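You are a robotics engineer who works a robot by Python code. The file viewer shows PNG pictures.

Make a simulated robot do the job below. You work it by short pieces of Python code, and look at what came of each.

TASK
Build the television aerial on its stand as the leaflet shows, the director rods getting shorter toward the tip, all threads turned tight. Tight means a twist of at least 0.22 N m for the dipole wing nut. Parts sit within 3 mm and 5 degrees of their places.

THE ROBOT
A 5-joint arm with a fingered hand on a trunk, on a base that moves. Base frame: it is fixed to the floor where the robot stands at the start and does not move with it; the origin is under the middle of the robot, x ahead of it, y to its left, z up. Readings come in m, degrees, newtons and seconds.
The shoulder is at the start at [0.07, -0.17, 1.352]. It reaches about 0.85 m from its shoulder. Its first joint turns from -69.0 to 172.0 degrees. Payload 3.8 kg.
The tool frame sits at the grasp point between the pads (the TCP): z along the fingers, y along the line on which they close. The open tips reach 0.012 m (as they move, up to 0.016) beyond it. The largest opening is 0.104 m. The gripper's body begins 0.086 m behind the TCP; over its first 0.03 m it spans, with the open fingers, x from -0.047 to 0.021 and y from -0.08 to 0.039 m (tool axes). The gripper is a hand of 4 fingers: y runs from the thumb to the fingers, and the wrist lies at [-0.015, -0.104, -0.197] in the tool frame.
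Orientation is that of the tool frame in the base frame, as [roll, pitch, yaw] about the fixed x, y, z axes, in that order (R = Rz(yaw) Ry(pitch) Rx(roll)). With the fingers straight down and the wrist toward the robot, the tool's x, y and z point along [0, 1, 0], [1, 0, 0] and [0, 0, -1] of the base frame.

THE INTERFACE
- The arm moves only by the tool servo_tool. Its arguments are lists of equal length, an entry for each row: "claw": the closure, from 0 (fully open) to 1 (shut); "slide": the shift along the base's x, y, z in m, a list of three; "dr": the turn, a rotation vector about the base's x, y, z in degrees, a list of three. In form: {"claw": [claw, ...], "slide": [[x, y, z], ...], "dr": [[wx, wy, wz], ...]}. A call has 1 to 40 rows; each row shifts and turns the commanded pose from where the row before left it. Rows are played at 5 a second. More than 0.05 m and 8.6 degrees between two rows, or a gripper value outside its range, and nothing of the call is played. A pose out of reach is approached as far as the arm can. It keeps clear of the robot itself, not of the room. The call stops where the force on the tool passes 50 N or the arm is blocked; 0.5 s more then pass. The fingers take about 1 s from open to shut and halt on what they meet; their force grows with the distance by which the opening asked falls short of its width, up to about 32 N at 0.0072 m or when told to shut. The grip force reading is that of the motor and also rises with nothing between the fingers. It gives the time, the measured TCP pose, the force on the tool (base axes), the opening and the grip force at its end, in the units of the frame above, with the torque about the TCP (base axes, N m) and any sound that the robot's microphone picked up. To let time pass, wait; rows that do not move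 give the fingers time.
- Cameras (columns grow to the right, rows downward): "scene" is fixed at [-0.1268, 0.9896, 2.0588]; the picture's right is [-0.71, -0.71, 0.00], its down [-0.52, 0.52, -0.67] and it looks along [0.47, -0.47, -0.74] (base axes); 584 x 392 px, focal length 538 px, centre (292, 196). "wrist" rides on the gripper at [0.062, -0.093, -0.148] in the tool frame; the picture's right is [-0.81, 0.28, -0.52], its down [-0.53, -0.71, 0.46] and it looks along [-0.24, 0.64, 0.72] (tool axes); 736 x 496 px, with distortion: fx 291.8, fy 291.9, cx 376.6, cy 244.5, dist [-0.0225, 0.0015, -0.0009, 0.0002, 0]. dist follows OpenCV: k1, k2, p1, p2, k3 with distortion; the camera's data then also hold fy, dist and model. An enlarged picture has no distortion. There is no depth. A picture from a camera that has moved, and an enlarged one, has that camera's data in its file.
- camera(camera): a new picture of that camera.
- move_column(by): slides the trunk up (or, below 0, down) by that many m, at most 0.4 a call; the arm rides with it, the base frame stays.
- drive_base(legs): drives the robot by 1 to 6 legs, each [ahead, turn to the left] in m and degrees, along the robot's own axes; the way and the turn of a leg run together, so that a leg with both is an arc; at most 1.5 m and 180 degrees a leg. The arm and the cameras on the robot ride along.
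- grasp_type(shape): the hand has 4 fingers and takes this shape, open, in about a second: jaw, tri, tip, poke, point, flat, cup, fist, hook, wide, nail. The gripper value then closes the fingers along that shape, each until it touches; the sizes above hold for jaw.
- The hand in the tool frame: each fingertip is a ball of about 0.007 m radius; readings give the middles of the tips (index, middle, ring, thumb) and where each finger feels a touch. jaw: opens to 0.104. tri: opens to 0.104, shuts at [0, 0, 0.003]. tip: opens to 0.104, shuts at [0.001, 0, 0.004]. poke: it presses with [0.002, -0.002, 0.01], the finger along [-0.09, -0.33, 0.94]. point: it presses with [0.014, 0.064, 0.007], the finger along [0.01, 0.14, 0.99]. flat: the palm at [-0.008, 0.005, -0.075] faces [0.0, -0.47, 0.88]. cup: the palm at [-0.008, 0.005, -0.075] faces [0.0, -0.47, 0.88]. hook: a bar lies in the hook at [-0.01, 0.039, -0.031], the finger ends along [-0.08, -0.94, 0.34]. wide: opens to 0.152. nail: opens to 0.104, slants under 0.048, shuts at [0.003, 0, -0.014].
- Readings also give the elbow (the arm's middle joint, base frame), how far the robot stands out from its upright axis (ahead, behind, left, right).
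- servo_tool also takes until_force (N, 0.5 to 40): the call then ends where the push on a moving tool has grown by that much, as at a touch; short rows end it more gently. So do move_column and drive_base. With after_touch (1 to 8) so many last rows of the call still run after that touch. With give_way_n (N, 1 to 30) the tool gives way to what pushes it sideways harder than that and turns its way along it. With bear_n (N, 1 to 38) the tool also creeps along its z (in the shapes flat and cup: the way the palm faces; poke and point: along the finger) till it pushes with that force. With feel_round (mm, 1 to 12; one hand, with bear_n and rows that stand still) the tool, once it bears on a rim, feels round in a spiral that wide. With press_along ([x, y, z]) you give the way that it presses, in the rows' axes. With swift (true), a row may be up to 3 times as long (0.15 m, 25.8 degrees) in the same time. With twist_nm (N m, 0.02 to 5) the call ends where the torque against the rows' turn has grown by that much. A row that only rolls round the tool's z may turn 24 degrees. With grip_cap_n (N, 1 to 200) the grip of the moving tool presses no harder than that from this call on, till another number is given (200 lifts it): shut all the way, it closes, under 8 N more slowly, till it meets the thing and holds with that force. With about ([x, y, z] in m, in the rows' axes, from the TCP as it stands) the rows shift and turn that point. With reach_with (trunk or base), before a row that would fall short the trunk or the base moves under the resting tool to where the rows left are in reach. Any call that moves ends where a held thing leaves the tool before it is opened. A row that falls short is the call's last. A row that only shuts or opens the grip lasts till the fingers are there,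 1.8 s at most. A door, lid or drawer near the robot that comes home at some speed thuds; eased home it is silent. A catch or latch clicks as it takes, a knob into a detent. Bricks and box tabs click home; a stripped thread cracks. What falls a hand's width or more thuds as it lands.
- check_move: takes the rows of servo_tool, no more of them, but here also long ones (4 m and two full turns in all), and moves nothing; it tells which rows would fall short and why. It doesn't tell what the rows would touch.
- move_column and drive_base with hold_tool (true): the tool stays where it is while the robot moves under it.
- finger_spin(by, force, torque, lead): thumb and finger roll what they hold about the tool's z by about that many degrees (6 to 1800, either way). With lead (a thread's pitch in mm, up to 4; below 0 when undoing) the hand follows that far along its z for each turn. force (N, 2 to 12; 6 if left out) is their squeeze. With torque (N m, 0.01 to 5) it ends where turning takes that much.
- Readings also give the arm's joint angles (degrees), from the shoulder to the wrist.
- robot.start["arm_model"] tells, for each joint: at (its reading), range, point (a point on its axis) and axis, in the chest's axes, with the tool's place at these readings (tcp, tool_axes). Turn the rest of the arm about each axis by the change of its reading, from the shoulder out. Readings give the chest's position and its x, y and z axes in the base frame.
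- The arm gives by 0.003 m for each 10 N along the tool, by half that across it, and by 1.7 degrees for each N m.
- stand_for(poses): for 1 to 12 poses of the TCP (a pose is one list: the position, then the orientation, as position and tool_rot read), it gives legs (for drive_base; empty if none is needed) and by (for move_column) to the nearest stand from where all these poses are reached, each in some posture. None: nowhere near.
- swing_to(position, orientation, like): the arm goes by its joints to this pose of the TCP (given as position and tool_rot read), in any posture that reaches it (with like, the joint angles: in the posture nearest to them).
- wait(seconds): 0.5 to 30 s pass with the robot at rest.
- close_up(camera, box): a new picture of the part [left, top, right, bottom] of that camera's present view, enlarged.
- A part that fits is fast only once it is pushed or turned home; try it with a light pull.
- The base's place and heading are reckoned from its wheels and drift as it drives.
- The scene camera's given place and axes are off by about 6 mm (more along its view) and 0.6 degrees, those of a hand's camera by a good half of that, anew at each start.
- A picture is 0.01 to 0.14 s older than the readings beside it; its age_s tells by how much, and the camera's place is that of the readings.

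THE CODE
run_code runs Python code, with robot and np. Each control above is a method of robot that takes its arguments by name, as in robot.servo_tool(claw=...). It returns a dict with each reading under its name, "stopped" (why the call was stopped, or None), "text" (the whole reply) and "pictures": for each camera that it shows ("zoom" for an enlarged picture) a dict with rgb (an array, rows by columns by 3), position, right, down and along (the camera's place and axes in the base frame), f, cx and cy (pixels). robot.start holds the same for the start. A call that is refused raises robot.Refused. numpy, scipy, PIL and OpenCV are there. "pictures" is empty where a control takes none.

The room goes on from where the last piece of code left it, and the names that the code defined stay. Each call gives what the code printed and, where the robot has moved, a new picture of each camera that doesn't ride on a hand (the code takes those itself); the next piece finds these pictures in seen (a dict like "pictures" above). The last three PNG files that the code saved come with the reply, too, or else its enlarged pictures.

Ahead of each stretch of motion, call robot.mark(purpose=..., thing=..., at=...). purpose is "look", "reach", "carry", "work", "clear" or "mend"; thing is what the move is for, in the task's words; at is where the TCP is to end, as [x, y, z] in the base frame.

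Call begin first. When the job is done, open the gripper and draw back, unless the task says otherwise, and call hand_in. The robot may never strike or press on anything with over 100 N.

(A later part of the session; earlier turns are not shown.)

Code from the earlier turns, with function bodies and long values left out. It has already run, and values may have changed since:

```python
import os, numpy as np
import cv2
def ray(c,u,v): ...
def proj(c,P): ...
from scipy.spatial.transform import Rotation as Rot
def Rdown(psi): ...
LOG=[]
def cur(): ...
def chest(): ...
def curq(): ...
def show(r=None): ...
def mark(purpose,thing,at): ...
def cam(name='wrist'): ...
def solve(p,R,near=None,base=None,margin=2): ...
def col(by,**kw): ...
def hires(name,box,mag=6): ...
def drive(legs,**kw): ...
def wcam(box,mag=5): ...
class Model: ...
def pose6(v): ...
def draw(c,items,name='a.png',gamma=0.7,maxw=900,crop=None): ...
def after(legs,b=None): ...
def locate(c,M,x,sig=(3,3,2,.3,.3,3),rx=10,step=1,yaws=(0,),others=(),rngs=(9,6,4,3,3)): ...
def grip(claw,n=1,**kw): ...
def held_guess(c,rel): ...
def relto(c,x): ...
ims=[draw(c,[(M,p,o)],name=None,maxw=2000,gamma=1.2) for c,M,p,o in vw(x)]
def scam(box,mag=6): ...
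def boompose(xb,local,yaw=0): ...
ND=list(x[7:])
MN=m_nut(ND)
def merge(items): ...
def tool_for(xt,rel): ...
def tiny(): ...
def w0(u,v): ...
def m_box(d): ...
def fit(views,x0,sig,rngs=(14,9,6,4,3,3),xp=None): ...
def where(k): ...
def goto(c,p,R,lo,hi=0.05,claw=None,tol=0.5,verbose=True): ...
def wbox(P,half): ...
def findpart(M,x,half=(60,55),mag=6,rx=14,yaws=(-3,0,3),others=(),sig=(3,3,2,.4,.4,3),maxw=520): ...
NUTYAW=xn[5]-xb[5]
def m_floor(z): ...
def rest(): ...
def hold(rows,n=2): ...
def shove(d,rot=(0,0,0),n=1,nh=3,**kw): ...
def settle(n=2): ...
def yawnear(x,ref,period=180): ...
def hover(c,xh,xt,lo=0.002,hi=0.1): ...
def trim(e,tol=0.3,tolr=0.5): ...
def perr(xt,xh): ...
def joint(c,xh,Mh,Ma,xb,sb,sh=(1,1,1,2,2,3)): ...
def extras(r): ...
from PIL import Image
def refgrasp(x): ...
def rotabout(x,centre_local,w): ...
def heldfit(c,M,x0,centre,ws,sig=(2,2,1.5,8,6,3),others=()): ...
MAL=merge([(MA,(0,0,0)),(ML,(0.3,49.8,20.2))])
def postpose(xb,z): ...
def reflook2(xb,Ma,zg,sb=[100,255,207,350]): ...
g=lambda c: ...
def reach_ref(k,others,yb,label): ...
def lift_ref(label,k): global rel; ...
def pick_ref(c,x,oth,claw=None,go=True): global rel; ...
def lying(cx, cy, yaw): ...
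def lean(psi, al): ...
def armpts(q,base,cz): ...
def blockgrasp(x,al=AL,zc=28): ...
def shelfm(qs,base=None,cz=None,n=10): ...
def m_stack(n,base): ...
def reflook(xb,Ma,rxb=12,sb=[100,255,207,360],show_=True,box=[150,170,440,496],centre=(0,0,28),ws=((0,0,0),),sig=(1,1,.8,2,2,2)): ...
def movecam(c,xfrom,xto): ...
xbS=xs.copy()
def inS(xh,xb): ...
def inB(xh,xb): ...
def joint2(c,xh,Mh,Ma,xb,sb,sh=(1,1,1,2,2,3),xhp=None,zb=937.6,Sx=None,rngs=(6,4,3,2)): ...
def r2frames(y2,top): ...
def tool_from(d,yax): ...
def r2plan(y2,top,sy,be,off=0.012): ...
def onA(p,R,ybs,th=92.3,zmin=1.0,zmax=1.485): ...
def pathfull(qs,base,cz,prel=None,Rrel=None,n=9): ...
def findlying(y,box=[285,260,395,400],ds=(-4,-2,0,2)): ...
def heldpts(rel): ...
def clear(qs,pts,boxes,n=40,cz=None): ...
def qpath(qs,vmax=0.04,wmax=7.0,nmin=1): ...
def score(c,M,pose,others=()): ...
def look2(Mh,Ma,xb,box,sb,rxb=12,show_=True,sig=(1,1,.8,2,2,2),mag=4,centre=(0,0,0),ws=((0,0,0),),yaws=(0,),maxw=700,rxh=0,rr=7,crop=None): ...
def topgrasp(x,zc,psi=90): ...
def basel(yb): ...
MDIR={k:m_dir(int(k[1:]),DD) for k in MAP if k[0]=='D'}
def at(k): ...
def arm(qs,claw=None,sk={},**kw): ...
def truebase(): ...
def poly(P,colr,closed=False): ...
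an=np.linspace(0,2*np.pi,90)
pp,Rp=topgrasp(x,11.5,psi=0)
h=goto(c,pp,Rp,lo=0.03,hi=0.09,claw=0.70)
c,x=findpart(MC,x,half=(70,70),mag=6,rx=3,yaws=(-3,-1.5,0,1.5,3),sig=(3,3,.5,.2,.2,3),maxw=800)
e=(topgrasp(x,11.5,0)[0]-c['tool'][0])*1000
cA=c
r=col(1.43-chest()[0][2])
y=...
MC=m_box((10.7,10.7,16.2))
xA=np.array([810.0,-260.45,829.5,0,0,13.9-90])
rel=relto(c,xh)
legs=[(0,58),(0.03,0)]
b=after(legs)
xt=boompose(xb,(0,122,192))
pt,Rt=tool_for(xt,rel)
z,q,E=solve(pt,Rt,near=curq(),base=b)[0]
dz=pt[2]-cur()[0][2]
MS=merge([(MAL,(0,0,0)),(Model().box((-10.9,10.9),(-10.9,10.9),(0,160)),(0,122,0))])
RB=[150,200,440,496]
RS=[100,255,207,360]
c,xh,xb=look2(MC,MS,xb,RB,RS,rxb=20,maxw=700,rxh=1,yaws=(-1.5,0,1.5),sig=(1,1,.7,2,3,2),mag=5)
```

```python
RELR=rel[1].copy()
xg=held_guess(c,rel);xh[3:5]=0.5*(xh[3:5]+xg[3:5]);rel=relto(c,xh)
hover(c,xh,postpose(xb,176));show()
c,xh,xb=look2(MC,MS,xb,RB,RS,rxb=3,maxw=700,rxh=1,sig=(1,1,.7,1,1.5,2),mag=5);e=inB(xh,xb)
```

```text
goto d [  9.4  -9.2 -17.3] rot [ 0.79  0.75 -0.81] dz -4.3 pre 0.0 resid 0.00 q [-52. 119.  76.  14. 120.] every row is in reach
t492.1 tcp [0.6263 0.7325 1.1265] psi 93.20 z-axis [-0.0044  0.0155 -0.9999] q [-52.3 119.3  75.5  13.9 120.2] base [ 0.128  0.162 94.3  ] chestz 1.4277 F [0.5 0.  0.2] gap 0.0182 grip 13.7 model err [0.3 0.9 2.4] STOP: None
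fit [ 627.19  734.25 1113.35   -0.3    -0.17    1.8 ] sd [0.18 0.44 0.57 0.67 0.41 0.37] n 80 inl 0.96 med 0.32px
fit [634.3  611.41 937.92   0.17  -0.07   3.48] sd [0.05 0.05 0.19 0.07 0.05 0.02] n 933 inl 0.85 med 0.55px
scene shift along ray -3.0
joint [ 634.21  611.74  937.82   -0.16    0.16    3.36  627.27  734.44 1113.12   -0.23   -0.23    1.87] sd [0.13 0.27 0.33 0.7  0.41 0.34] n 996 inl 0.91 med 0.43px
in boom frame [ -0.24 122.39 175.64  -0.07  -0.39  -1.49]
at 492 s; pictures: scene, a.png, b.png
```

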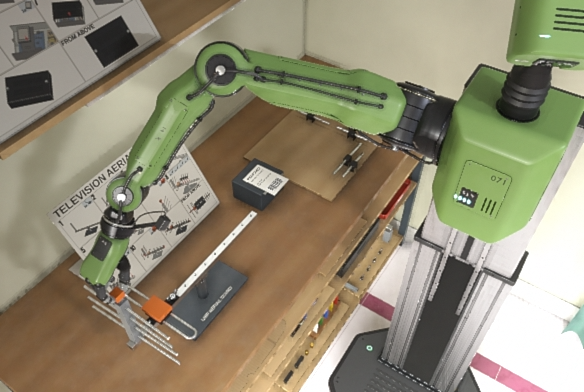

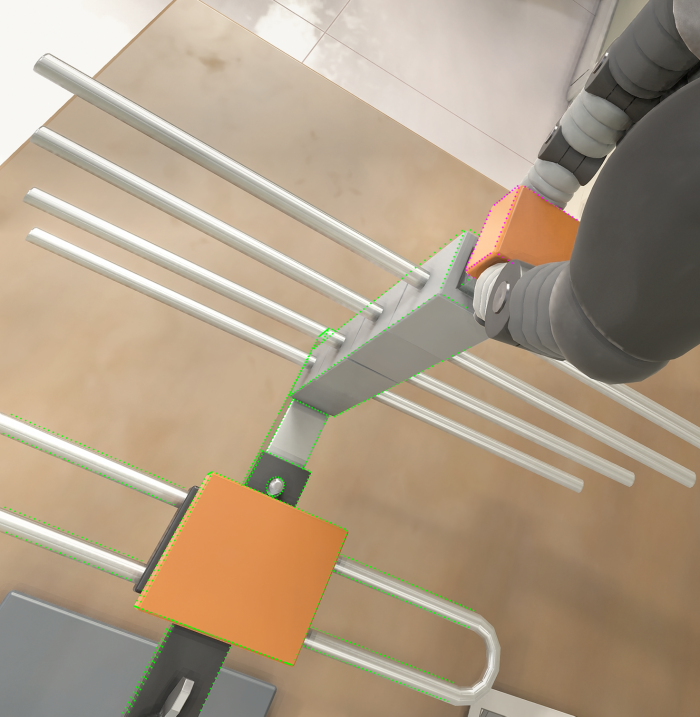

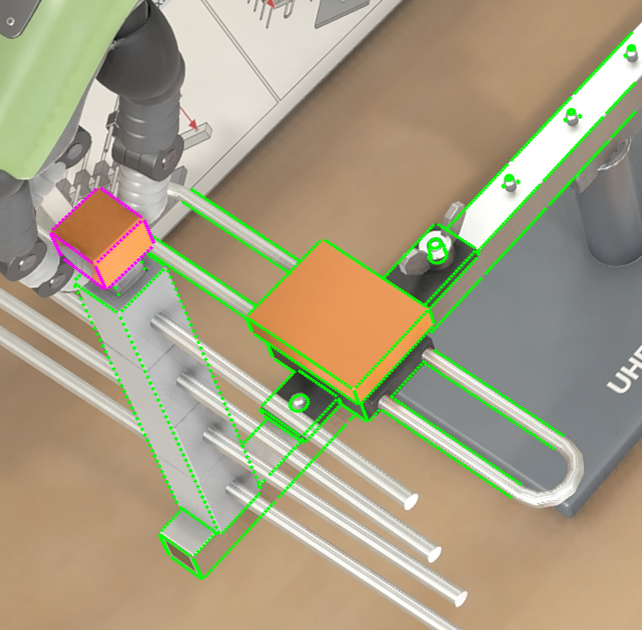

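```python
xh[5]=0.5*(xh[5]+held_guess(c,rel)[5]);rel=relto(c,xh)
mark('work','cap',tool_for(boompose(xb,(0,122,160)),rel)[0])
z0=cur()[0][2]
r=col(-0.018,until_force=4);show();extras(r);print('went',z0-cur()[0][2])
c,xh,xb=look2(MC,MS,xb,RB,RS,rxb=3,maxw=700,rxh=1,sig=(1,1,1,1.5,2,2),mag=5)
```

```text
t493.9 tcp [0.6286 0.7324 1.1123] psi 93.19 z-axis [-0.0062  0.0171 -0.9998] q [-52.3 119.2  75.4  14.1 120.2] base [ 0.128  0.162 94.3  ] chestz 1.4105 F [-0.4  0.2  1.1] gap 0.0182 grip 14.0 model err [-1.8 -0.6 -0.5] STOP: the force on the tool changed by as much as was asked; the commanded pose is now the measured one
['ft_torque: [0.0, 0.01, 0.0]', 'touch: [[0.0012, 0.0107, 0.0043], -, -, [0.0012, -0.0112, 0.0023]]']
went 0.01419999999999999
fit [ 628.    734.8  1096.57   -0.42   -1.08    3.32] sd [0.22 0.55 0.72 0.81 0.43 0.38] n 80 inl 0.99 med 0.26px
fit [633.79 611.63 937.96  -0.03   0.11   3.41] sd [0.05 0.05 0.21 0.09 0.04 0.03] n 923 inl 0.86 med 0.77px
scene shift along ray -2.0
joint [ 633.87  612.    936.77   -0.11    0.13    3.35  627.85  734.29 1097.24   -0.74   -1.23    3.22] sd [0.13 0.28 0.33 0.76 0.43 0.35] n 989 inl 0.90 med 0.41px
in boom frame [  0.78 122.13 160.71  -0.63  -1.35  -0.13]
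at 494 s; pictures: scene, a.png, b.png
```

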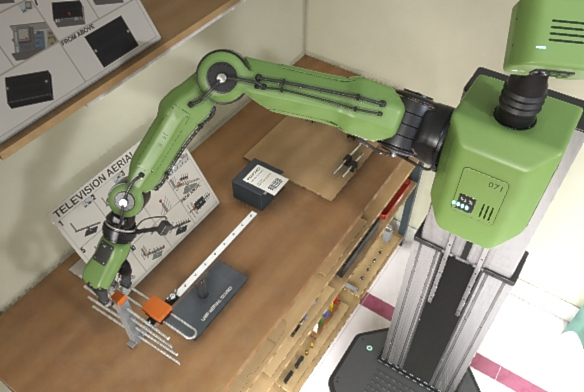

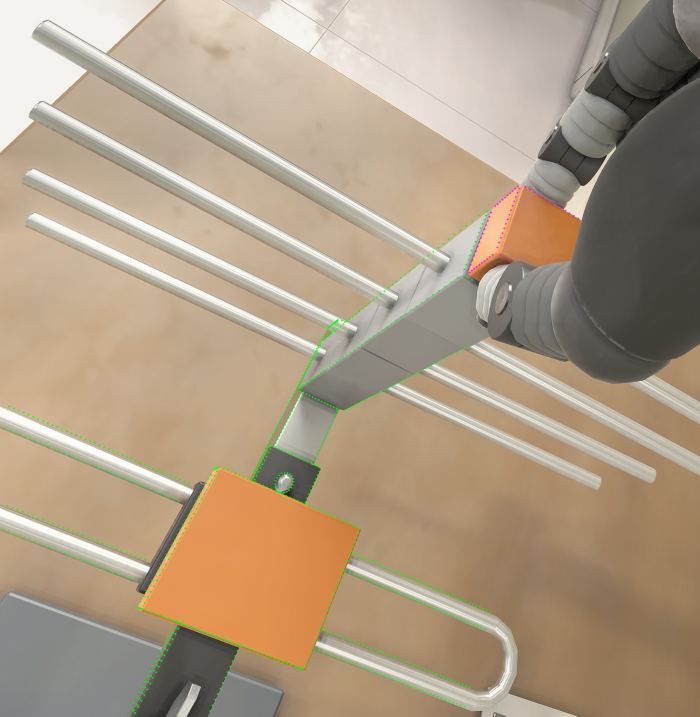

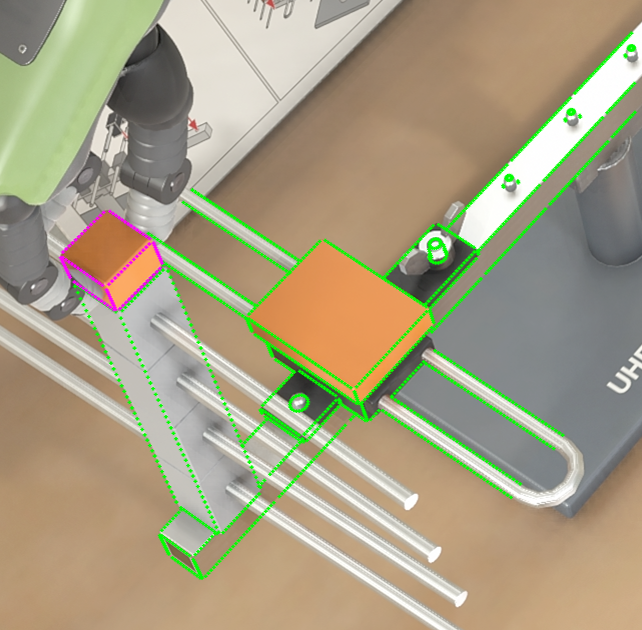

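```python
grip(1.0,grip_cap_n=20)
r=col(-0.008);show();extras(r)
Sx=hires('scene',[100,275,197,375],6);Image.fromarray((255*(Sx['rgb']/255.)**0.7).astype(np.uint8)).save('b.png')
```

```text
t495.6 tcp [0.6274 0.7323 1.1108] psi 93.20 z-axis [-0.0013  0.0227 -0.9997] q [-52.2 119.5  74.9  14.3 120.5] base [ 0.128  0.162 94.3  ] chestz 1.4035 F [-1.  -2.7 16. ] gap 0.017 grip 19.4 model err [-0.2  0.3 -0.4] STOP: None
['ft_torque: [-0.05, 0.02, 0.01]', 'touch: [[0.0, 0.01, 0.0028], -, -, [0.0008, -0.0114, 0.0027]]', 'heard: snap']
at 496 s; pictures: scene, b.png
```

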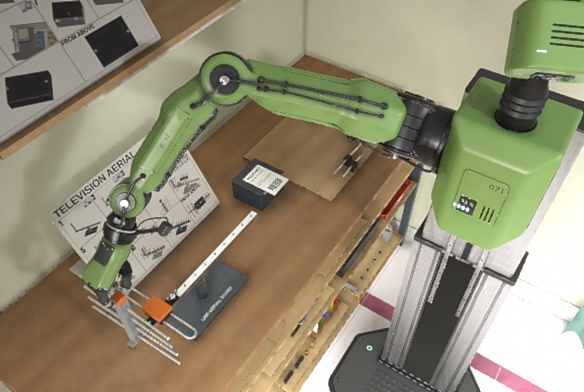

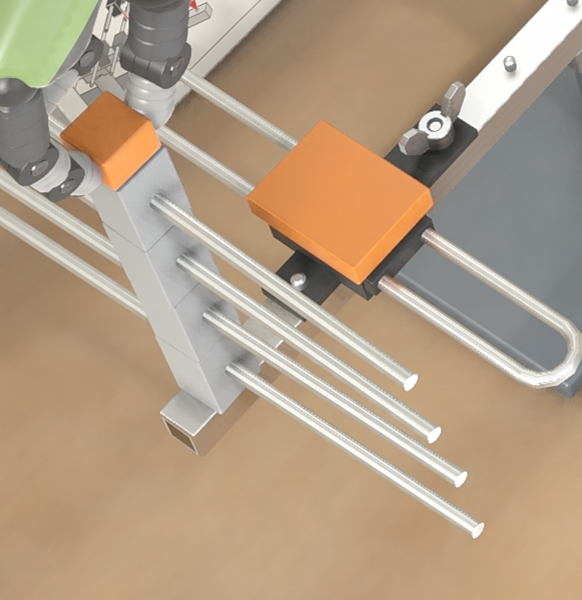

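```python
mark('clear','cap',[0.627,0.732,1.15])
col(0.006);r=grip(0.76);col(0.04);show()
c=wcam([330,220,440,380],6);Image.fromarray((255*(c['rgb']/255.)**0.6).astype(np.uint8)).save('a.png');print(LOG[-1]['fingertips'])
Sx=scam([85,255,145,315],6);Image.fromarray(cv2.resize((255*(Sx['rgb']/255.)**0.6).astype(np.uint8),None,fx=2,fy=2,interpolation=cv2.INTER_CUBIC)).save('b.png')
```

```text
t498.8 tcp [0.6276 0.7339 1.151 ] psi 93.29 z-axis [-0.0062  0.0171 -0.9998] q [-52.3 119.4  75.1  14.3 120.4] base [ 0.128  0.162 94.3  ] chestz 1.4477 F [-0.3 -0.  -0.3] gap 0.0265 grip 0.0 model err [ 0.8  0.9 -0.7] STOP: None
[[0.0005, 0.0189, 0.0043], [-0.0082, -0.004, -0.05], [-0.0249, -0.0066, -0.0565], [0.0011, -0.0209, 0.0033]]
at 499 s; pictures: scene, a.png, b.png
```

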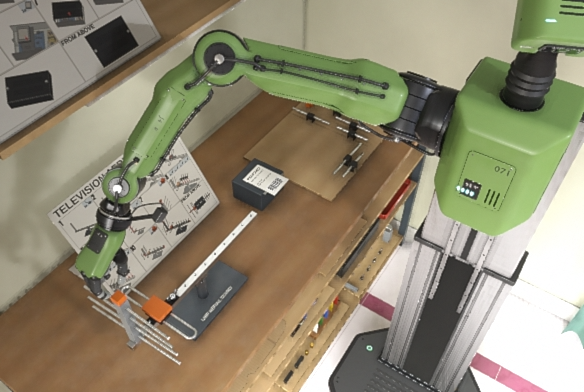

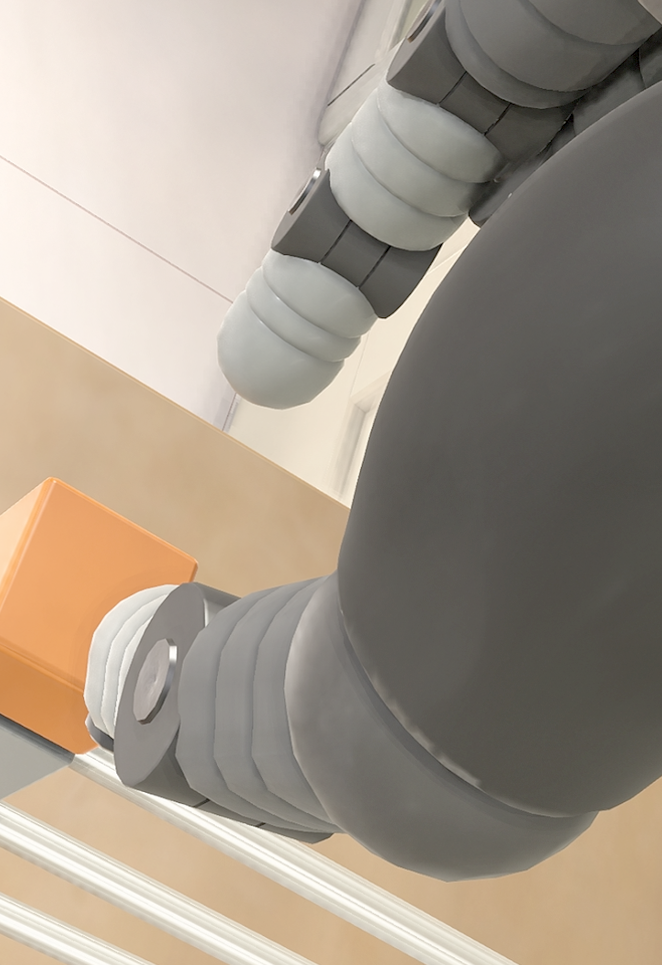

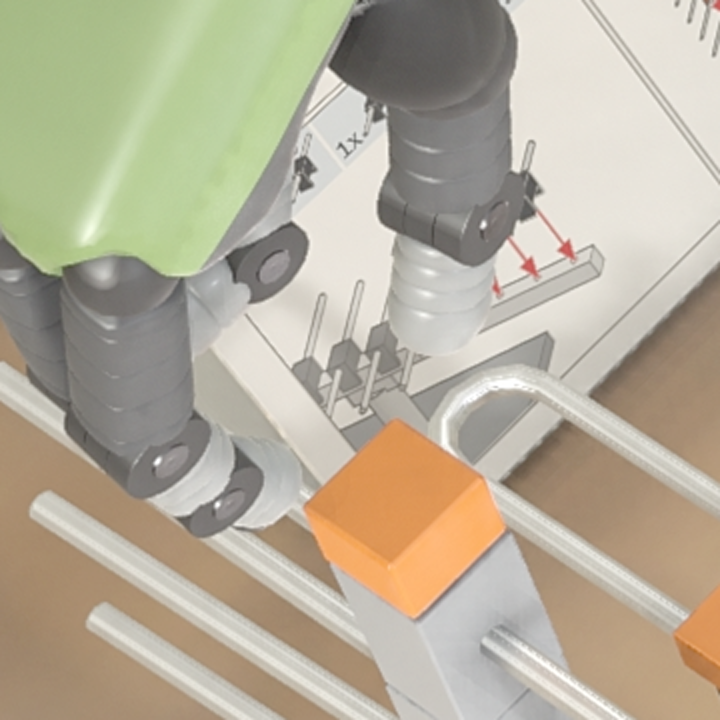

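```python
Sm=movecam(Sx,xbS,xb);pT,RTl=c['tool']
def tri2(c1,u1,c2,u2):
    o1,d1=ray(c1,*u1);o2,d2=ray(c2,*u2);t=np.linalg.lstsq(np.stack([d1,-d2],1),o2-o1,rcond=None)[0];a,b=o1+t[0]*d1,o2+t[1]*d2;return a,np.linalg.norm(a-b)
for nm,u1,u2 in(('thumb IP',(153,680),(247,110)),('index DIP',(303,192),(115.5,253)),('index PIP',(425,18),(85,230)),('index ball',(283,345),(135,242))):
    P,e=tri2(c,u1,Sm,u2);print(nm,(RTl.T@(P-pT)*1000).round(1),round(e*1000,1))
P,e=tri2(c,(153,680),Sm,(247,110));x0=(RTl.T@(P-pT))[0]
for u in((190,584),(122,785),(178,700)):
    o,d=ray(c,*u);o=RTl.T@(o-pT);d=RTl.T@d;print((o+d*(x0-o[0])/d[0])*1000)
OFFXY=np.array([-3.4,-3.4]);xd=at('D170');print(xd,at('D130'))
pp,Rp=topgrasp(xd,23,psi=-90)
for t in(-85,-80,-75,-70,-65,-60):
    b=after([(0,t)]);print(t,b.round(3),[(round(z,3),q.round(0)) for z,q,E in solve(pp,Rp,base=b,near=curq(),margin=4)[:2]])
tiny()
```

```text
thumb IP [ 10.4 -30.8 -15. ] 0.1
index DIP [10.  28.9 -7.7] 0.7
index PIP [ 13.1  35.8 -32.1] 0.1
index ball [ 1.7 19.1  4.2] 2.7
[ 10.3856 -22.012  -15.7224]
[ 10.3856 -40.212  -16.3073]
[ 10.3856 -34.2864 -21.6261]
[ 612.8021 -121.731   829.5       0.        0.       92.7982] [ 583.0072 -110.2718  829.5       0.        0.       93.4982]
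-85 [0.129 0.166 9.24 ] [(np.float64(1.229), array([-55., 119., 120., -34., 125.]))]
-80 [ 0.129  0.166 14.24 ] [(np.float64(1.257), array([-56., 107., 118., -35., 117.]))]
-75 [ 0.129  0.166 19.24 ] [(np.float64(1.287), array([-55.,  94., 115., -35., 108.]))]
-70 [ 0.129  0.166 24.24 ] [(np.float64(1.324), array([-53.,  81., 110., -33.,  98.]))]
-65 [ 0.129  0.166 29.24 ] [(np.float64(1.372), array([-49.,  66., 102., -29.,  87.]))]
-60 [ 0.129  0.166 34.24 ] [(np.float64(1.441), array([-42.,  51.,  87., -21.,  75.]))]
at 499 s; pictures: z.png
```

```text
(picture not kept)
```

```python
print(NUTYAW,ND)
P=boompose(xb,(0,0,12));c2=wcam(wbox(P[:3]/1000,(45,40)),6)
xn=boompose(xb,(0,0,5),NUTYAW)
best=None
for yw in(60,75,90,105,120):
    x_,sd,info=fit(lambda x:[(c2,MN,pose6(x),())],np.r_[xn[:5],xb[5]+yw],(.5,.5,.5,0,0,10),rngs=(9,6,4,3));print(yw,x_.round(1),info);t=info.split();sc=float(t[1])*float(t[3])
    if best is None or sc>best[0]: best=(sc,x_)
draw(c2,[(MN,pose6(best[1]),())]);print(best[1][5]-xb[5])
```

```text
-90.65503865815106 [np.float64(6.260935831497944), np.float64(9.257418929799345), np.float64(3.345966435320911), np.float64(1.4593743062525604), np.float64(4.516286227819242), np.float64(9.1225078290977), np.float64(17.359742702341165), np.float64(14.027626817296687), np.float64(19.199752156345145), np.float64(16.939158160261233), np.float64(17.166388364576715), np.float64(11.35661048061053), np.float64(11.011998605833627), np.float64(3.2706628452551234)]
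60 [634.1 611.8 941.8   0.    0.   66.1] n 23 inl 0.61 med 1.15px
75 [633.7 611.6 941.7   0.    0.   82. ] n 34 inl 0.59 med 0.90px
90 [634.5 611.6 941.9   0.    0.   92.6] n 57 inl 0.91 med 0.46px
105 [633.7 612.2 941.7   0.    0.  102.4] n 31 inl 0.65 med 1.07px
120 [633.9 611.9 941.8   0.    0.  124.5] n 19 inl 0.74 med 1.14px
89.22148571463065
at 499 s; pictures: a.png
```

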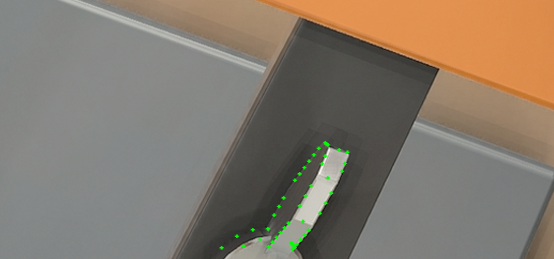

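```python
def dirgrasp(x,psi,zc=23.0,off=0.0,al=0.0):
    """psi: tool heading minus the rod's; the pinch is off the middle by off (mm) toward tool -x"""
    x=np.array(x,float);x[2]=829.5;x[3:5]=0;P_,_=pose6(x);R0_=Rdown(x[5]+psi);R=lean(x[5]+psi,al)
    return P_+[0,0,zc/1000]-R0_[:,0]*off/1000-R[:,2]*0.0036,R
def pinpose(xb,k,h=0): return boompose(xb,(0,-42-38*k,h-10.5))
for al in(0,15,25):
    pp,Rp=dirgrasp(xd,-90,23,8,al);xs_=xd.copy();xs_[5]-=180;rel_=relto(dict(tool=(pp,Rp)),xs_)
    print('al',al)
    for t in(-80,-75,-70,-65,-60):
        b=after([(0,t)]);print('  ',t,[(round(z,3),q.round(0)) for z,q,E in solve(pp,Rp,base=b,near=curq(),margin=4)[:1]])
    pt,Rt=tool_for(pinpose(xb,0,0),rel_);print('  place',Rt[:,1].round(2),[(round(z,3),q.round(0)) for z,q,E in solve(pt,Rt,base=after([(0,-1)]),near=curq(),margin=4)[:1]])
```

```text
al 0
   -80 [(np.float64(1.261), array([-55., 106., 117., -34., 115.]))]
   -75 [(np.float64(1.292), array([-55.,  93., 113., -33., 106.]))]
   -70 [(np.float64(1.329), array([-53.,  80., 108., -31.,  97.]))]
   -65 [(np.float64(1.376), array([-49.,  66., 100., -27.,  86.]))]
   -60 [(np.float64(1.443), array([-42.,  51.,  85., -19.,  75.]))]
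  place [-0.06  1.    0.  ] [(np.float64(1.389), array([-53.,  92.,  87.,   3.,  92.]))]
al 15
   -80 [(np.float64(1.269), array([-50.,  94., 108., -13., 112.]))]
   -75 [(np.float64(1.307), array([-51.,  83., 103., -11., 105.]))]
   -70 [(np.float64(1.345), array([-50.,  73.,  97.,  -8.,  99.]))]
   -65 [(np.float64(1.385), array([-48.,  64.,  89.,  -4.,  94.]))]
   -60 [(np.float64(1.425), array([-46.,  56.,  79.,   2.,  89.]))]
  place [-0.06  1.    0.  ] [(np.float64(1.361), array([-52.,  93.,  76.,  26., 102.]))]
al 25
   -80 [(np.float64(1.266), array([-48.,  89., 101.,   1., 113.]))]
   -75 [(np.float64(1.305), array([-49.,  80.,  96.,   3., 108.]))]
   -70 [(np.float64(1.342), array([-48.,  71.,  89.,   6., 103.]))]
   -65 [(np.float64(1.378), array([-47.,  63.,  81.,  11.,  99.]))]
   -60 [(np.float64(1.413), array([-45.,  56.,  72.,  16.,  95.]))]
  place [-0.06  1.    0.  ] [(np.float64(1.328), array([-49.,  92.,  69.,  40., 108.]))]
at 499 s; pictures: none, as the robot has not moved
```

```python
pp,Rp=dirgrasp(xd,-90,23,8,15);mark('reach','longest director (170 mm)',pp)
drive([(0,-66)])
z,q,E=solve(pp,Rp,near=curq(),margin=4)[0];print(z,q);assert chest()[0][2]-z>0.045
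arm([q],claw=0.79);show()
if cur()[0][2]>0.91: col(0.90-cur()[0][2])
settle()
x130=at('D130');oth=[(MDIR['D130'],pose6(x130))]
c,x=findpart(MDIR['D170'],xd,half=(100,90),mag=5,rx=14,others=oth,sig=(3,3,.3,.2,.2,3),maxw=800);print('off map',(x-xd)[:2].round(1))
x130=locate(c,MDIR['D130'],x130+np.r_[(x-xd)[:2],0,0,0,0],sig=(3,3,.3,.2,.2,3),rx=4,yaws=(-2,0,2),others=[(MDIR['D170'],pose6(x))])
draw(c,[(MDIR['D170'],pose6(x),[(MDIR['D130'],pose6(x130))]),(MDIR['D130'],pose6(x130),())]);print(inB(x130,x),LOG[-1]['fingertips'])
```

```text
1.3733432818995603 [-48.9559  66.7395  91.088   -5.278   95.3888]
t505.7 tcp [ 0.612  -0.1306  0.931 ] psi 2.97 z-axis [-0.0117  0.2569 -0.9664] q [-48.9  66.6  91.3  -5.6  94.9] base [ 0.127  0.166 28.2  ] chestz 1.4479 F [-0.4 -0.9  0. ] gap 0.024 grip 0.0 model err [ 0.7 -0.1 -0.9] STOP: None
fit [ 612.52 -120.29  829.46   -0.04   -0.07   92.29] sd [0.18 0.07 0.3  0.19 0.17 0.19] n 190 inl 0.89 med 0.48px
off map [-0.3  1.4]
fit [ 582.6  -108.49  829.51   -0.02   -0.     92.27] sd [0.12 0.09 0.28 0.19 0.19 0.12] n 228 inl 0.81 med 0.68px
[12.9868 29.4194  0.0529  0.0169  0.0676 -0.0202] [[0.0011, 0.0186, 0.0033], [-0.0087, -0.0027, -0.047], [-0.0253, -0.007, -0.0556], [0.0006, -0.0184, 0.003]]
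at 507 s; pictures: scene, a.png
```

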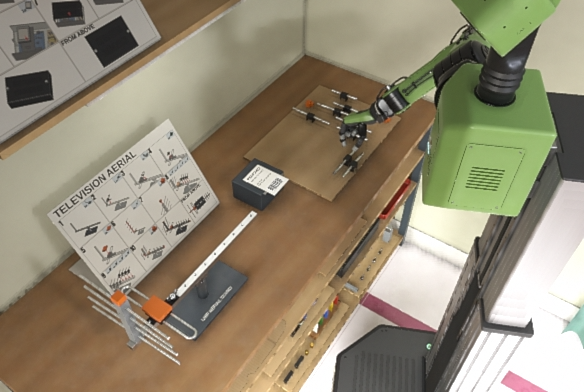

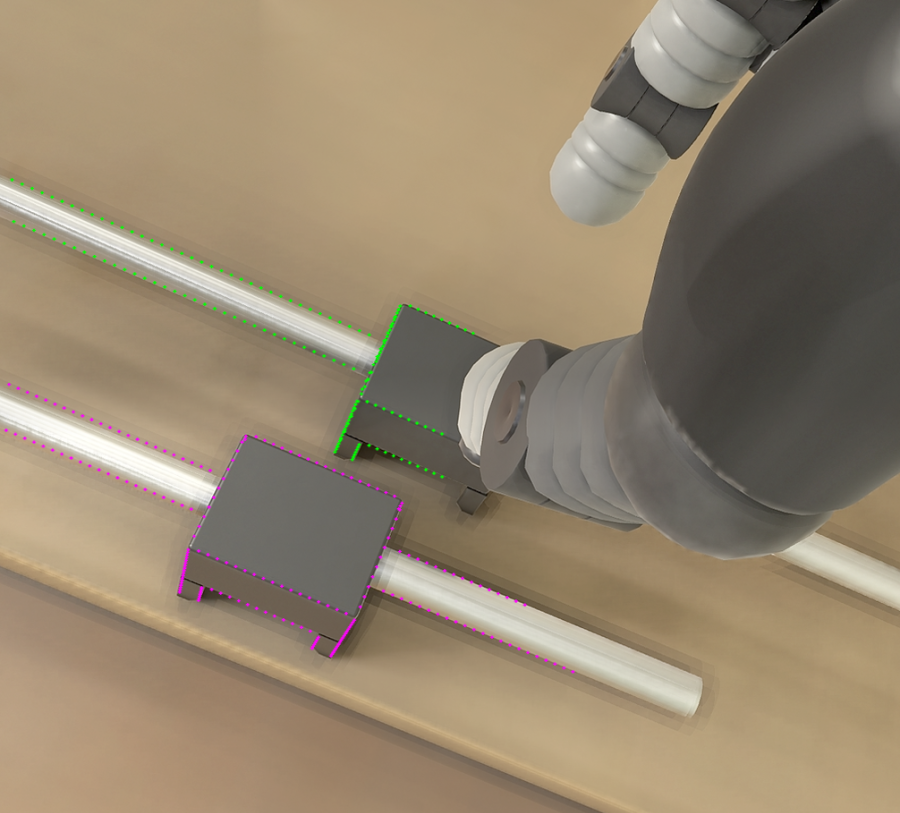

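```python
MH=MDIR['D170'];oth=[(MDIR['D130'],pose6(x130))]
pp,Rp=dirgrasp(x,-90,23.5,8,15)
h=goto(c,pp,Rp,lo=0.03,hi=0.09,claw=0.81);col(-h+0.0135);settle();show()
def pairlook(x,x130,box=[200,250,470,450]):
    c=wcam(box,5);d=inB(x130,x)
    def P2(y): return pose6(np.r_[boompose(np.r_[y[:3],0,0,y[3]],(d[0],d[1],0))[:5],y[3]+d[5]])
    y,sd,info=fit(lambda y:[(c,MH,pose6(np.r_[y[:3],0,0,y[3]]),[(MDIR['D130'],P2(y))]),(c,MDIR['D130'],P2(y),())],np.r_[x[:2],829.5,x[5]],(3,3,.5,2),rngs=(12,9,6,4,3));print(y.round(2),sd.round(2),info)
    x=np.r_[y[:3],0,0,y[3]];draw(c,[(MH,pose6(x),[(MDIR['D130'],P2(y))]),(MDIR['D130'],P2(y),())]);return c,x,np.r_[P2(y)[0]*1000,0,0,y[3]+d[5]]
c,x,x130=pairlook(x,x130)
pp,Rp=dirgrasp(x,-90,23.5,8,15);print('to go, tool axes',(Rdown(x[5]-90).T@(pp-c['tool'][0])*1000).round(1),LOG[-1]['fingertips'])
```

```text
goto d [ -1.    0.3 -44.1] rot [ 0.2   0.12 -0.77] dz -1.2 pre 0.0 resid 0.00 q [-49.  66.  91.  -6.  95.] every row is in reach
t510.3 tcp [ 0.6123 -0.1309  0.8695] psi 2.03 z-axis [-0.011   0.2653 -0.9641] q [-48.8  66.3  91.2  -5.8  95.7] base [ 0.127  0.166 28.2  ] chestz 1.3886 F [0.  0.2 1.1] gap 0.0218 grip 0.1 model err [-0.6 -0.9  0.4] STOP: None
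[ 613.91 -121.91  829.08   92.13] [0.12 0.04 0.27 0.08] n 421 inl 0.77 med 0.60px
to go, tool axes [ 0.2 -0.4 13.2] [[-0.0007, 0.0168, 0.004], [-0.0085, -0.0039, -0.0464], [-0.0253, -0.007, -0.0556], [0.0001, -0.0182, 0.0032]]
at 510 s; pictures: scene, a.png
```

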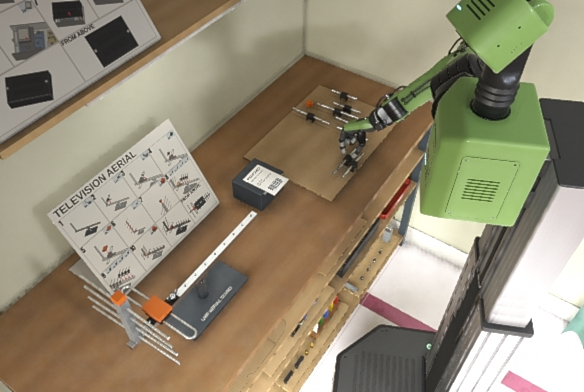

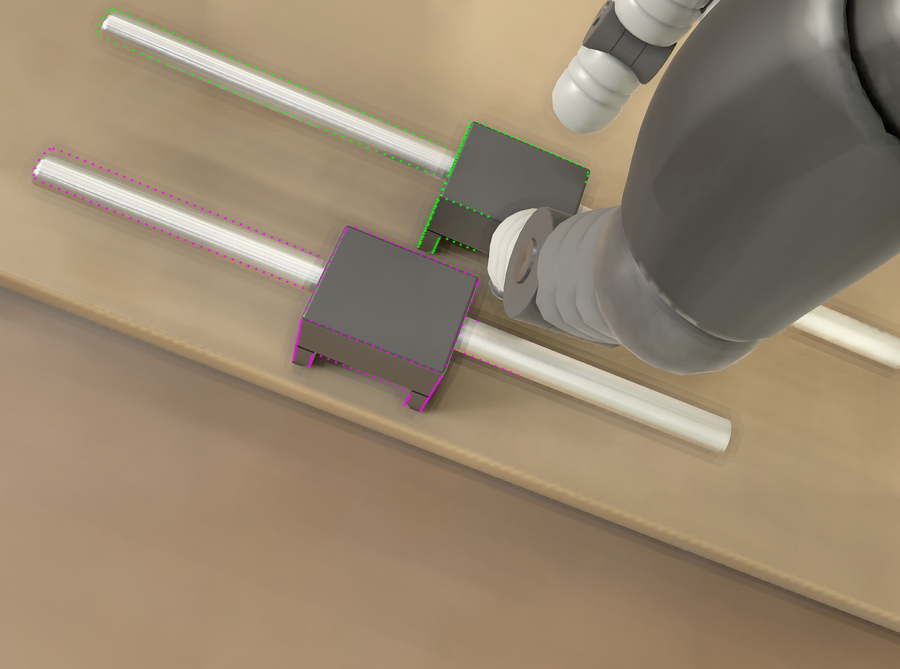

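```python
r=col(-0.0132);extras(r)
c,x,x130=pairlook(x,x130)
pp,Rp=dirgrasp(x,-90,23.5,8,15);e=Rdown(x[5]-90).T@(pp-c['tool'][0])*1000;print('to go',e.round(1))
assert abs(e[2])<1.8 and abs(e[0])<1.8
xs_=x.copy();xs_[5]-=180;rel=relto(c,xs_)
r=grip(1.0,2,grip_cap_n=14);show();extras(r)
assert sum(t is not None for t in LOG[-1].get('touch',[]))>=2
mark('carry','longest director (170 mm)',tool_for(pinpose(xb,0),rel)[0])
r=col(1.475-chest()[0][2]);show();extras(r)
c=wcam([170,190,520,420],4)
xh=heldfit(c,MH,held_guess(c,rel),(8,0,23),[(0,0,0),(0,-3,0),(0,3,0)],sig=(1,1,1,3,5,3));draw(c,[(MH,pose6(xh),())],maxw=900,name='b.png');print(held_guess(c,rel).round(1))
```

```text
['ft_torque: [0.0, 0.01, 0.0]']
[ 612.83 -121.68  829.87   91.28] [0.12 0.05 0.25 0.1 ] n 352 inl 0.73 med 0.92px
to go [ 0.7 -0.4  0.9]
t512.5 tcp [ 0.611  -0.1323  0.8564] psi 1.87 z-axis [-0.007   0.2638 -0.9646] q [-48.6  65.8  91.   -5.7  95.2] base [ 0.127  0.166 28.2  ] chestz 1.3764 F [-0.9 -0.8  0. ] gap 0.0155 grip 14.0 model err [ 0.3 -0.5 -0.2] STOP: None
['mean force: [0.14, 0.1, -0.05]', 'ft_torque: [0.02, 0.01, -0.01]', 'touch: [[0.0011, 0.0085, 0.0043], -, -, [0.0006, -0.0093, 0.0024]]', "joints allow a turn about the tool's z of: [0.0, 0.0]"]
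t514.2 tcp [ 0.6116 -0.1322  0.9531] psi 2.05 z-axis [-0.0127  0.2636 -0.9646] q [-48.9  66.4  91.3  -5.9  95.8] base [ 0.127  0.166 28.2  ] chestz 1.4731 F [-0.1  0.1  0.1] gap 0.0154 grip 13.8 model err [1.4 0.2 1.3] STOP: None
['ft_torque: [-0.02, -0.02, 0.03]', 'touch: [[0.001, 0.0091, 0.0044], -, -, [0.0008, -0.0093, 0.0017]]']
held [ 612.2  -120.89  926.05    0.05   -0.69  -86.23] [0.51 0.16 0.61 0.87 0.4  0.36] n 139 inl 0.83 med 0.57px
[ 612.  -121.   926.4   -0.3   -0.1  -88.6]
at 514 s; pictures: scene, a.png, b.png
```

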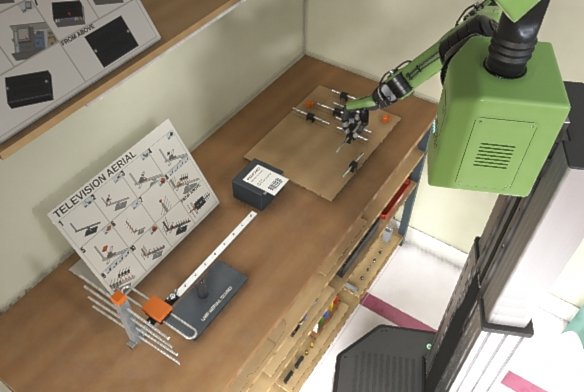

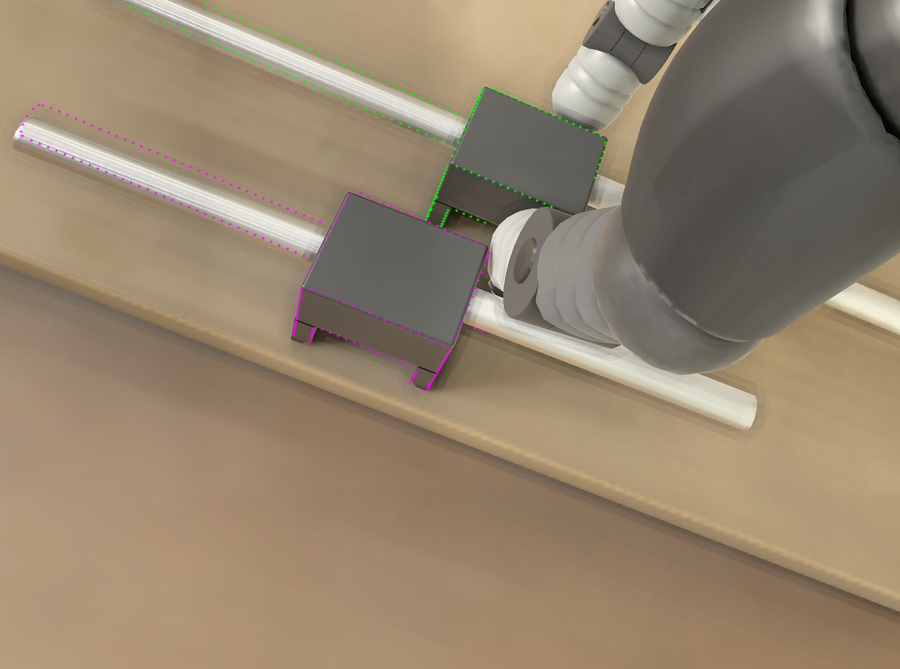

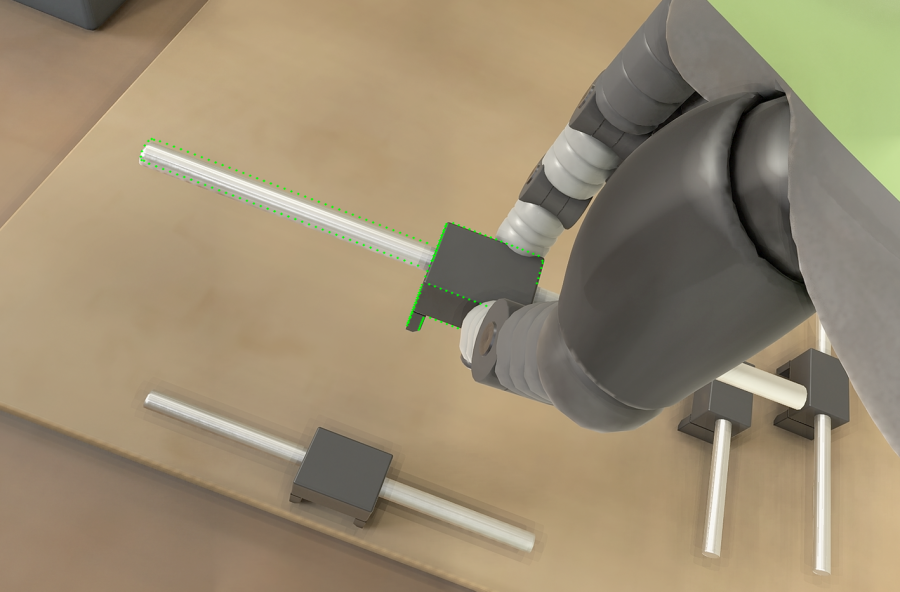

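```python
xg=held_guess(c,rel);xh[5]=0.7*xh[5]+0.3*xg[5];rel=relto(c,xh)
legs=[(0,64.5)];b=after(legs)
pt,Rt=tool_for(pinpose(xb,0,32),rel);z,q,E=solve(pt,Rt,near=curq(),base=b)[0];print(b,z,q)
arm([q]);dz=pt[2]-cur()[0][2];print(dz)
drive(legs);col(pt[2]-cur()[0][2]);settle();show()
MS=merge([(MAL,(0,0,0)),(Model().box((-10.9,10.9),(-10.9,10.9),(0,160)),(0,122,0))])
w=cam();Image.fromarray(w['rgb']).save('c.png')
DB=[170,170,460,496];DS=[130,240,227,330]
c,xh,xb=look2(MH,MS,xb,DB,DS,rxb=20,maxw=700,yaws=(-1.5,0,1.5),sig=(1,1,.7,2,3,2),mag=5,centre=(8,0,23))
```

```text
[ 0.1293  0.1635 92.3811] 1.3848047352226431 [-51.2462  94.231   76.6095  26.1072 104.1795]
fell short at [-50.9  89.5  79.   21.  103. ] - finishing by joints
-0.08731792376091552
t521.7 tcp [0.6372 0.582  0.9859] psi 93.18 z-axis [-0.2783 -0.0203 -0.9603] q [-51.2  94.3  76.9  25.9 104.3] base [ 0.129  0.164 93.3  ] chestz 1.3848 F [-0.3 -0.6 -0.4] gap 0.0151 grip 14.0 model err [-0.6 -0.3  0.1] STOP: None
held [628.31 584.12 958.3    0.78   0.33   4.12] [0.15 0.41 0.46 0.85 0.36 0.23] n 189 inl 0.88 med 0.58px
code35:36: RuntimeWarning: invalid value encountered in sqrt
  o=r*(v*r/d+sg*w*np.sqrt(1-(r/d)**2));L.append((a+o,b+o,True))
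code41:12: RuntimeWarning: invalid value encountered in cast
  y=np.array(x,float)+[dx,dy,0,0,0,yw];u=samples(c,M,pose6(y),fixed=key).round().astype(int)
fit [636.98 609.59 937.73   0.19   0.28   2.92] sd [0.03 0.1  0.16 0.14 0.11 0.03] n 578 inl 0.84 med 0.52px
scene shift along ray -0.5
joint [636.99 609.53 937.69   0.29   0.25   2.92 628.5  583.26 959.27   0.2    0.14   3.68] sd [0.08 0.35 0.25 0.82 0.18 0.1 ] n 981 inl 0.92 med 0.40px
in boom frame [ -9.91 -25.69  21.67  -0.09  -0.1    0.76]
at 522 s; pictures: scene, c.png, a.png, b.png
```

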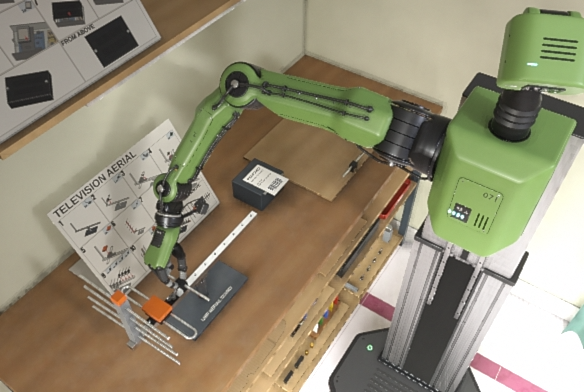

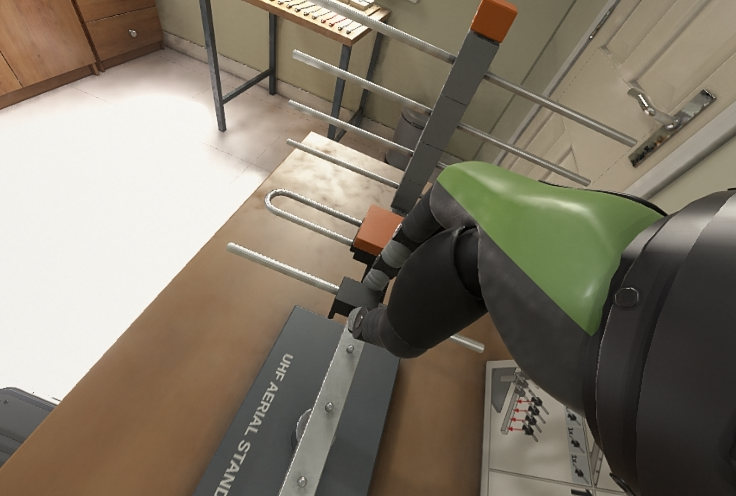

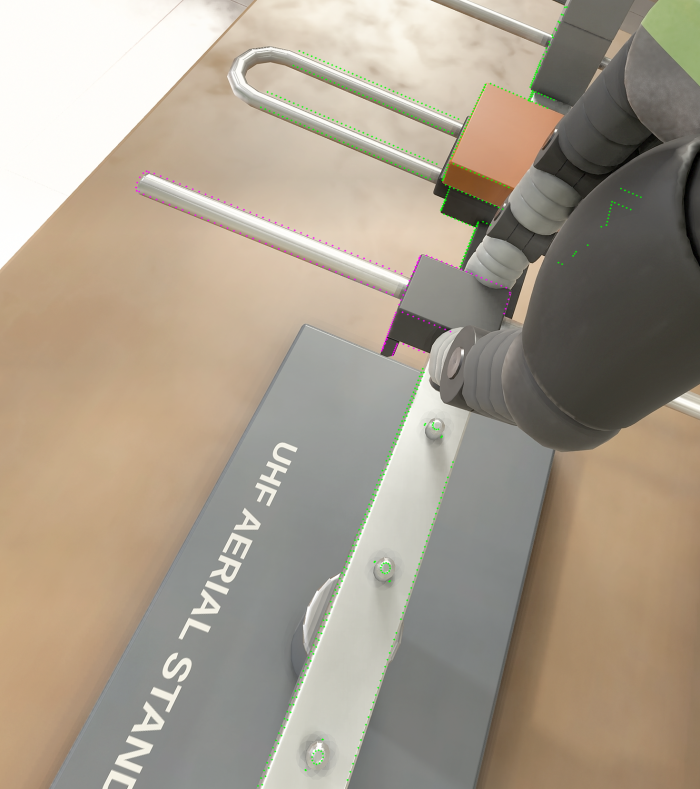

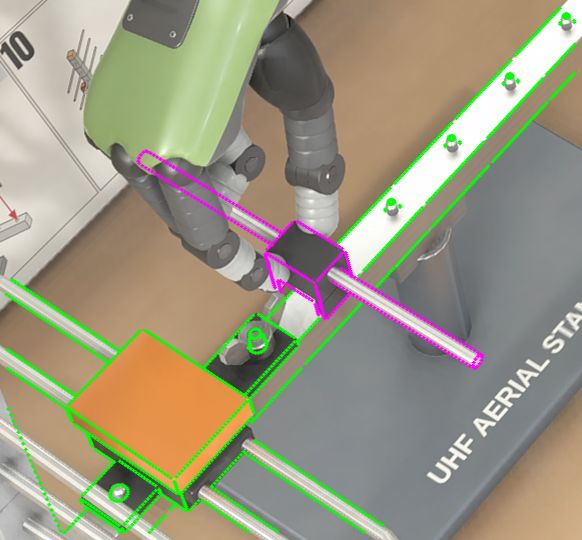

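```python
np.seterr(invalid='ignore')
cs=[wcam(wbox(boompose(xb,(0,-42-38*k,4))[:3]/1000,(14,14)),6) for k in(1,2,3)]
Sx=scam([175,205,262,300],6)
ims=[]
for cc,k in zip(cs,(1,2,3)):
    im=cv2.resize(cc['rgb'],None,fx=2,fy=2,interpolation=cv2.INTER_CUBIC)
    for z,colr in((0,(255,0,0)),(7,(0,255,0))):
        an=np.linspace(0,2*np.pi,17)[:-1];r_=3 if z==0 else 1.2
        for t in an:
            u=proj(cc,boompose(xb,(r_*np.cos(t),-42-38*k+r_*np.sin(t),z))[:3]/1000)*2+0.5;cv2.circle(im,(int(u[0]),int(u[1])),1,colr,-1)
    ims.append(im[:320,:320])
row2=[]
for k in(2,4,7):
    u0=proj(Sx,pose6(xbS)[0]+pose6(xbS)[1]@np.array([0,-42-38*k,3])/1000);x0_,y0_=int(u0[0])-20,int(u0[1])-20
    im=cv2.resize(Sx['rgb'][y0_:y0_+40,x0_:x0_+40],None,fx=8,fy=8,interpolation=cv2.INTER_CUBIC)
    for z,colr in((0,(255,0,0)),(7,(0,255,0))):
        r_=3 if z==0 else 1.2
        for t in an:
            u=(proj(Sx,pose6(xbS)[0]+pose6(xbS)[1]@np.array([r_*np.cos(t),-42-38*k+r_*np.sin(t),z])/1000)-[x0_,y0_])*8+3.5;cv2.circle(im,(int(u[0]),int(u[1])),1,colr,-1)
    row2.append(im)
print([i.shape for i in ims])
ims=[cv2.resize(i,(320,320)) for i in ims]
Image.fromarray(np.vstack([np.hstack(ims),np.hstack(row2)])).save('a.png')
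```

```text
Traceback (most recent call last):
  File "code223", line 2, in <module>
    cs=[wcam(wbox(boompose(xb,(0,-42-38*k,4))[:3]/1000,(14,14)),6) for k in(1,2,3)]
        ~~~~^^^^^^^^^^^^^^^^^^^^^^^^^^^^^^^^^^^^^^^^^^^^^^^^^^^^^^
  File "code35", line 8, in wcam
    def wcam(box,mag=5): return fixcam(hires('wrist',box,mag))
                                       ~~~~~^^^^^^^^^^^^^^^^^
  File "code24", line 15, in hires
    acc=np.zeros((Ho,Wo,3),np.float32);ws=np.zeros((Ho,Wo),np.float32)
ValueError: negative dimensions are not allowed
at 522 s; pictures: 3484_zoom.png, 3486_zoom.png, 3488_zoom.png
```

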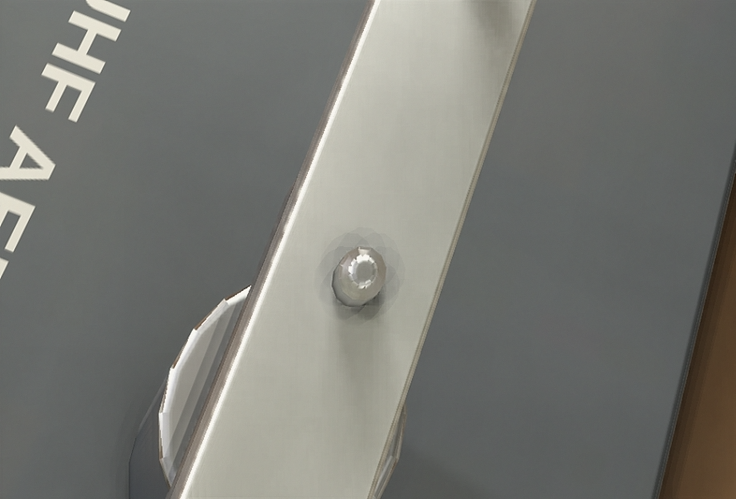

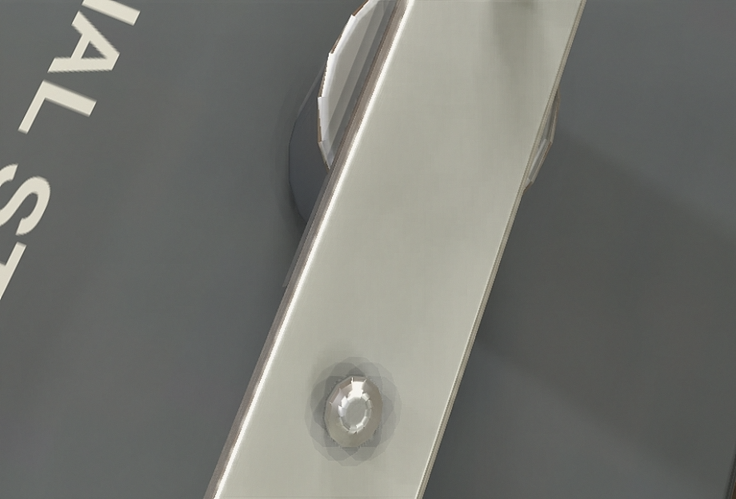

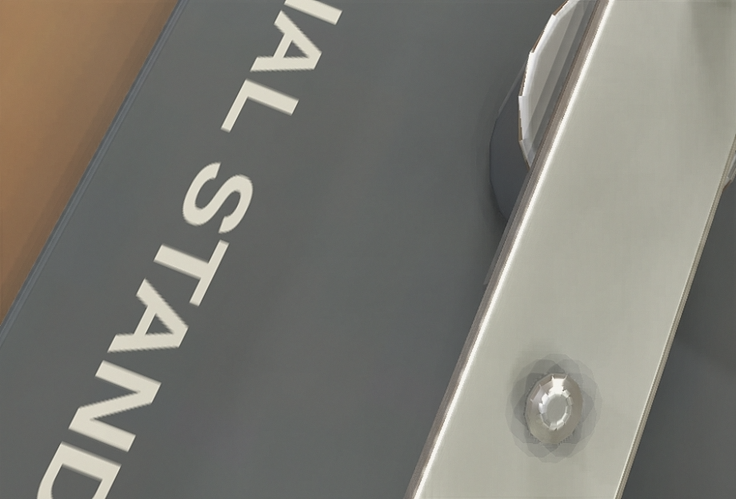

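```python
cs=[wcam(wbox(boompose(xb,(0,-42-38*k,4))[:3]/1000,(13,13)),6) for k in(0,1,2)]
Sx=scam([175,205,262,300],6);an=np.linspace(0,2*np.pi,17)[:-1]
def pinov(h=7,y1=42,pitch=38,rb=2.5):
    ims=[]
    for cc,k in zip(cs,(0,1,2)):
        im=cv2.resize(cc['rgb'],None,fx=2,fy=2,interpolation=cv2.INTER_CUBIC)
        for z,colr in((0,(255,0,0)),(h,(0,255,0))):
            r_=rb if z==0 else 1.2
            for t in an:
                P_,R_=pose6(xb);u=proj(cc,P_+R_@np.array((r_*np.cos(t),-y1-pitch*k+r_*np.sin(t),z))/1000)*2+0.5;cv2.circle(im,(int(u[0]),int(u[1])),1,colr,-1)
        ims.append(cv2.resize(im,(320,320)))
    row2=[]
    for k in(2,4,7):
        u0=proj(Sx,pose6(xbS)[0]+pose6(xbS)[1]@np.array([0,-42-38*k,3])/1000);x0_,y0_=int(u0[0])-20,int(u0[1])-20
        im=cv2.resize(Sx['rgb'][y0_:y0_+40,x0_:x0_+40],None,fx=8,fy=8,interpolation=cv2.INTER_CUBIC)
        for z,colr in((0,(255,0,0)),(h,(0,255,0))):
            r_=rb if z==0 else 1.2
            for t in an:
                u=(proj(Sx,pose6(xbS)[0]+pose6(xbS)[1]@np.array([r_*np.cos(t),-y1-pitch*k+r_*np.sin(t),z])/1000)-[x0_,y0_])*8+3.5;cv2.circle(im,(int(u[0]),int(u[1])),1,colr,-1)
        row2.append(im)
    Image.fromarray(np.vstack([np.hstack(ims),np.hstack(row2)])).save('a.png')
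pinov()
```

```text
at 522 s; pictures: a.png
```

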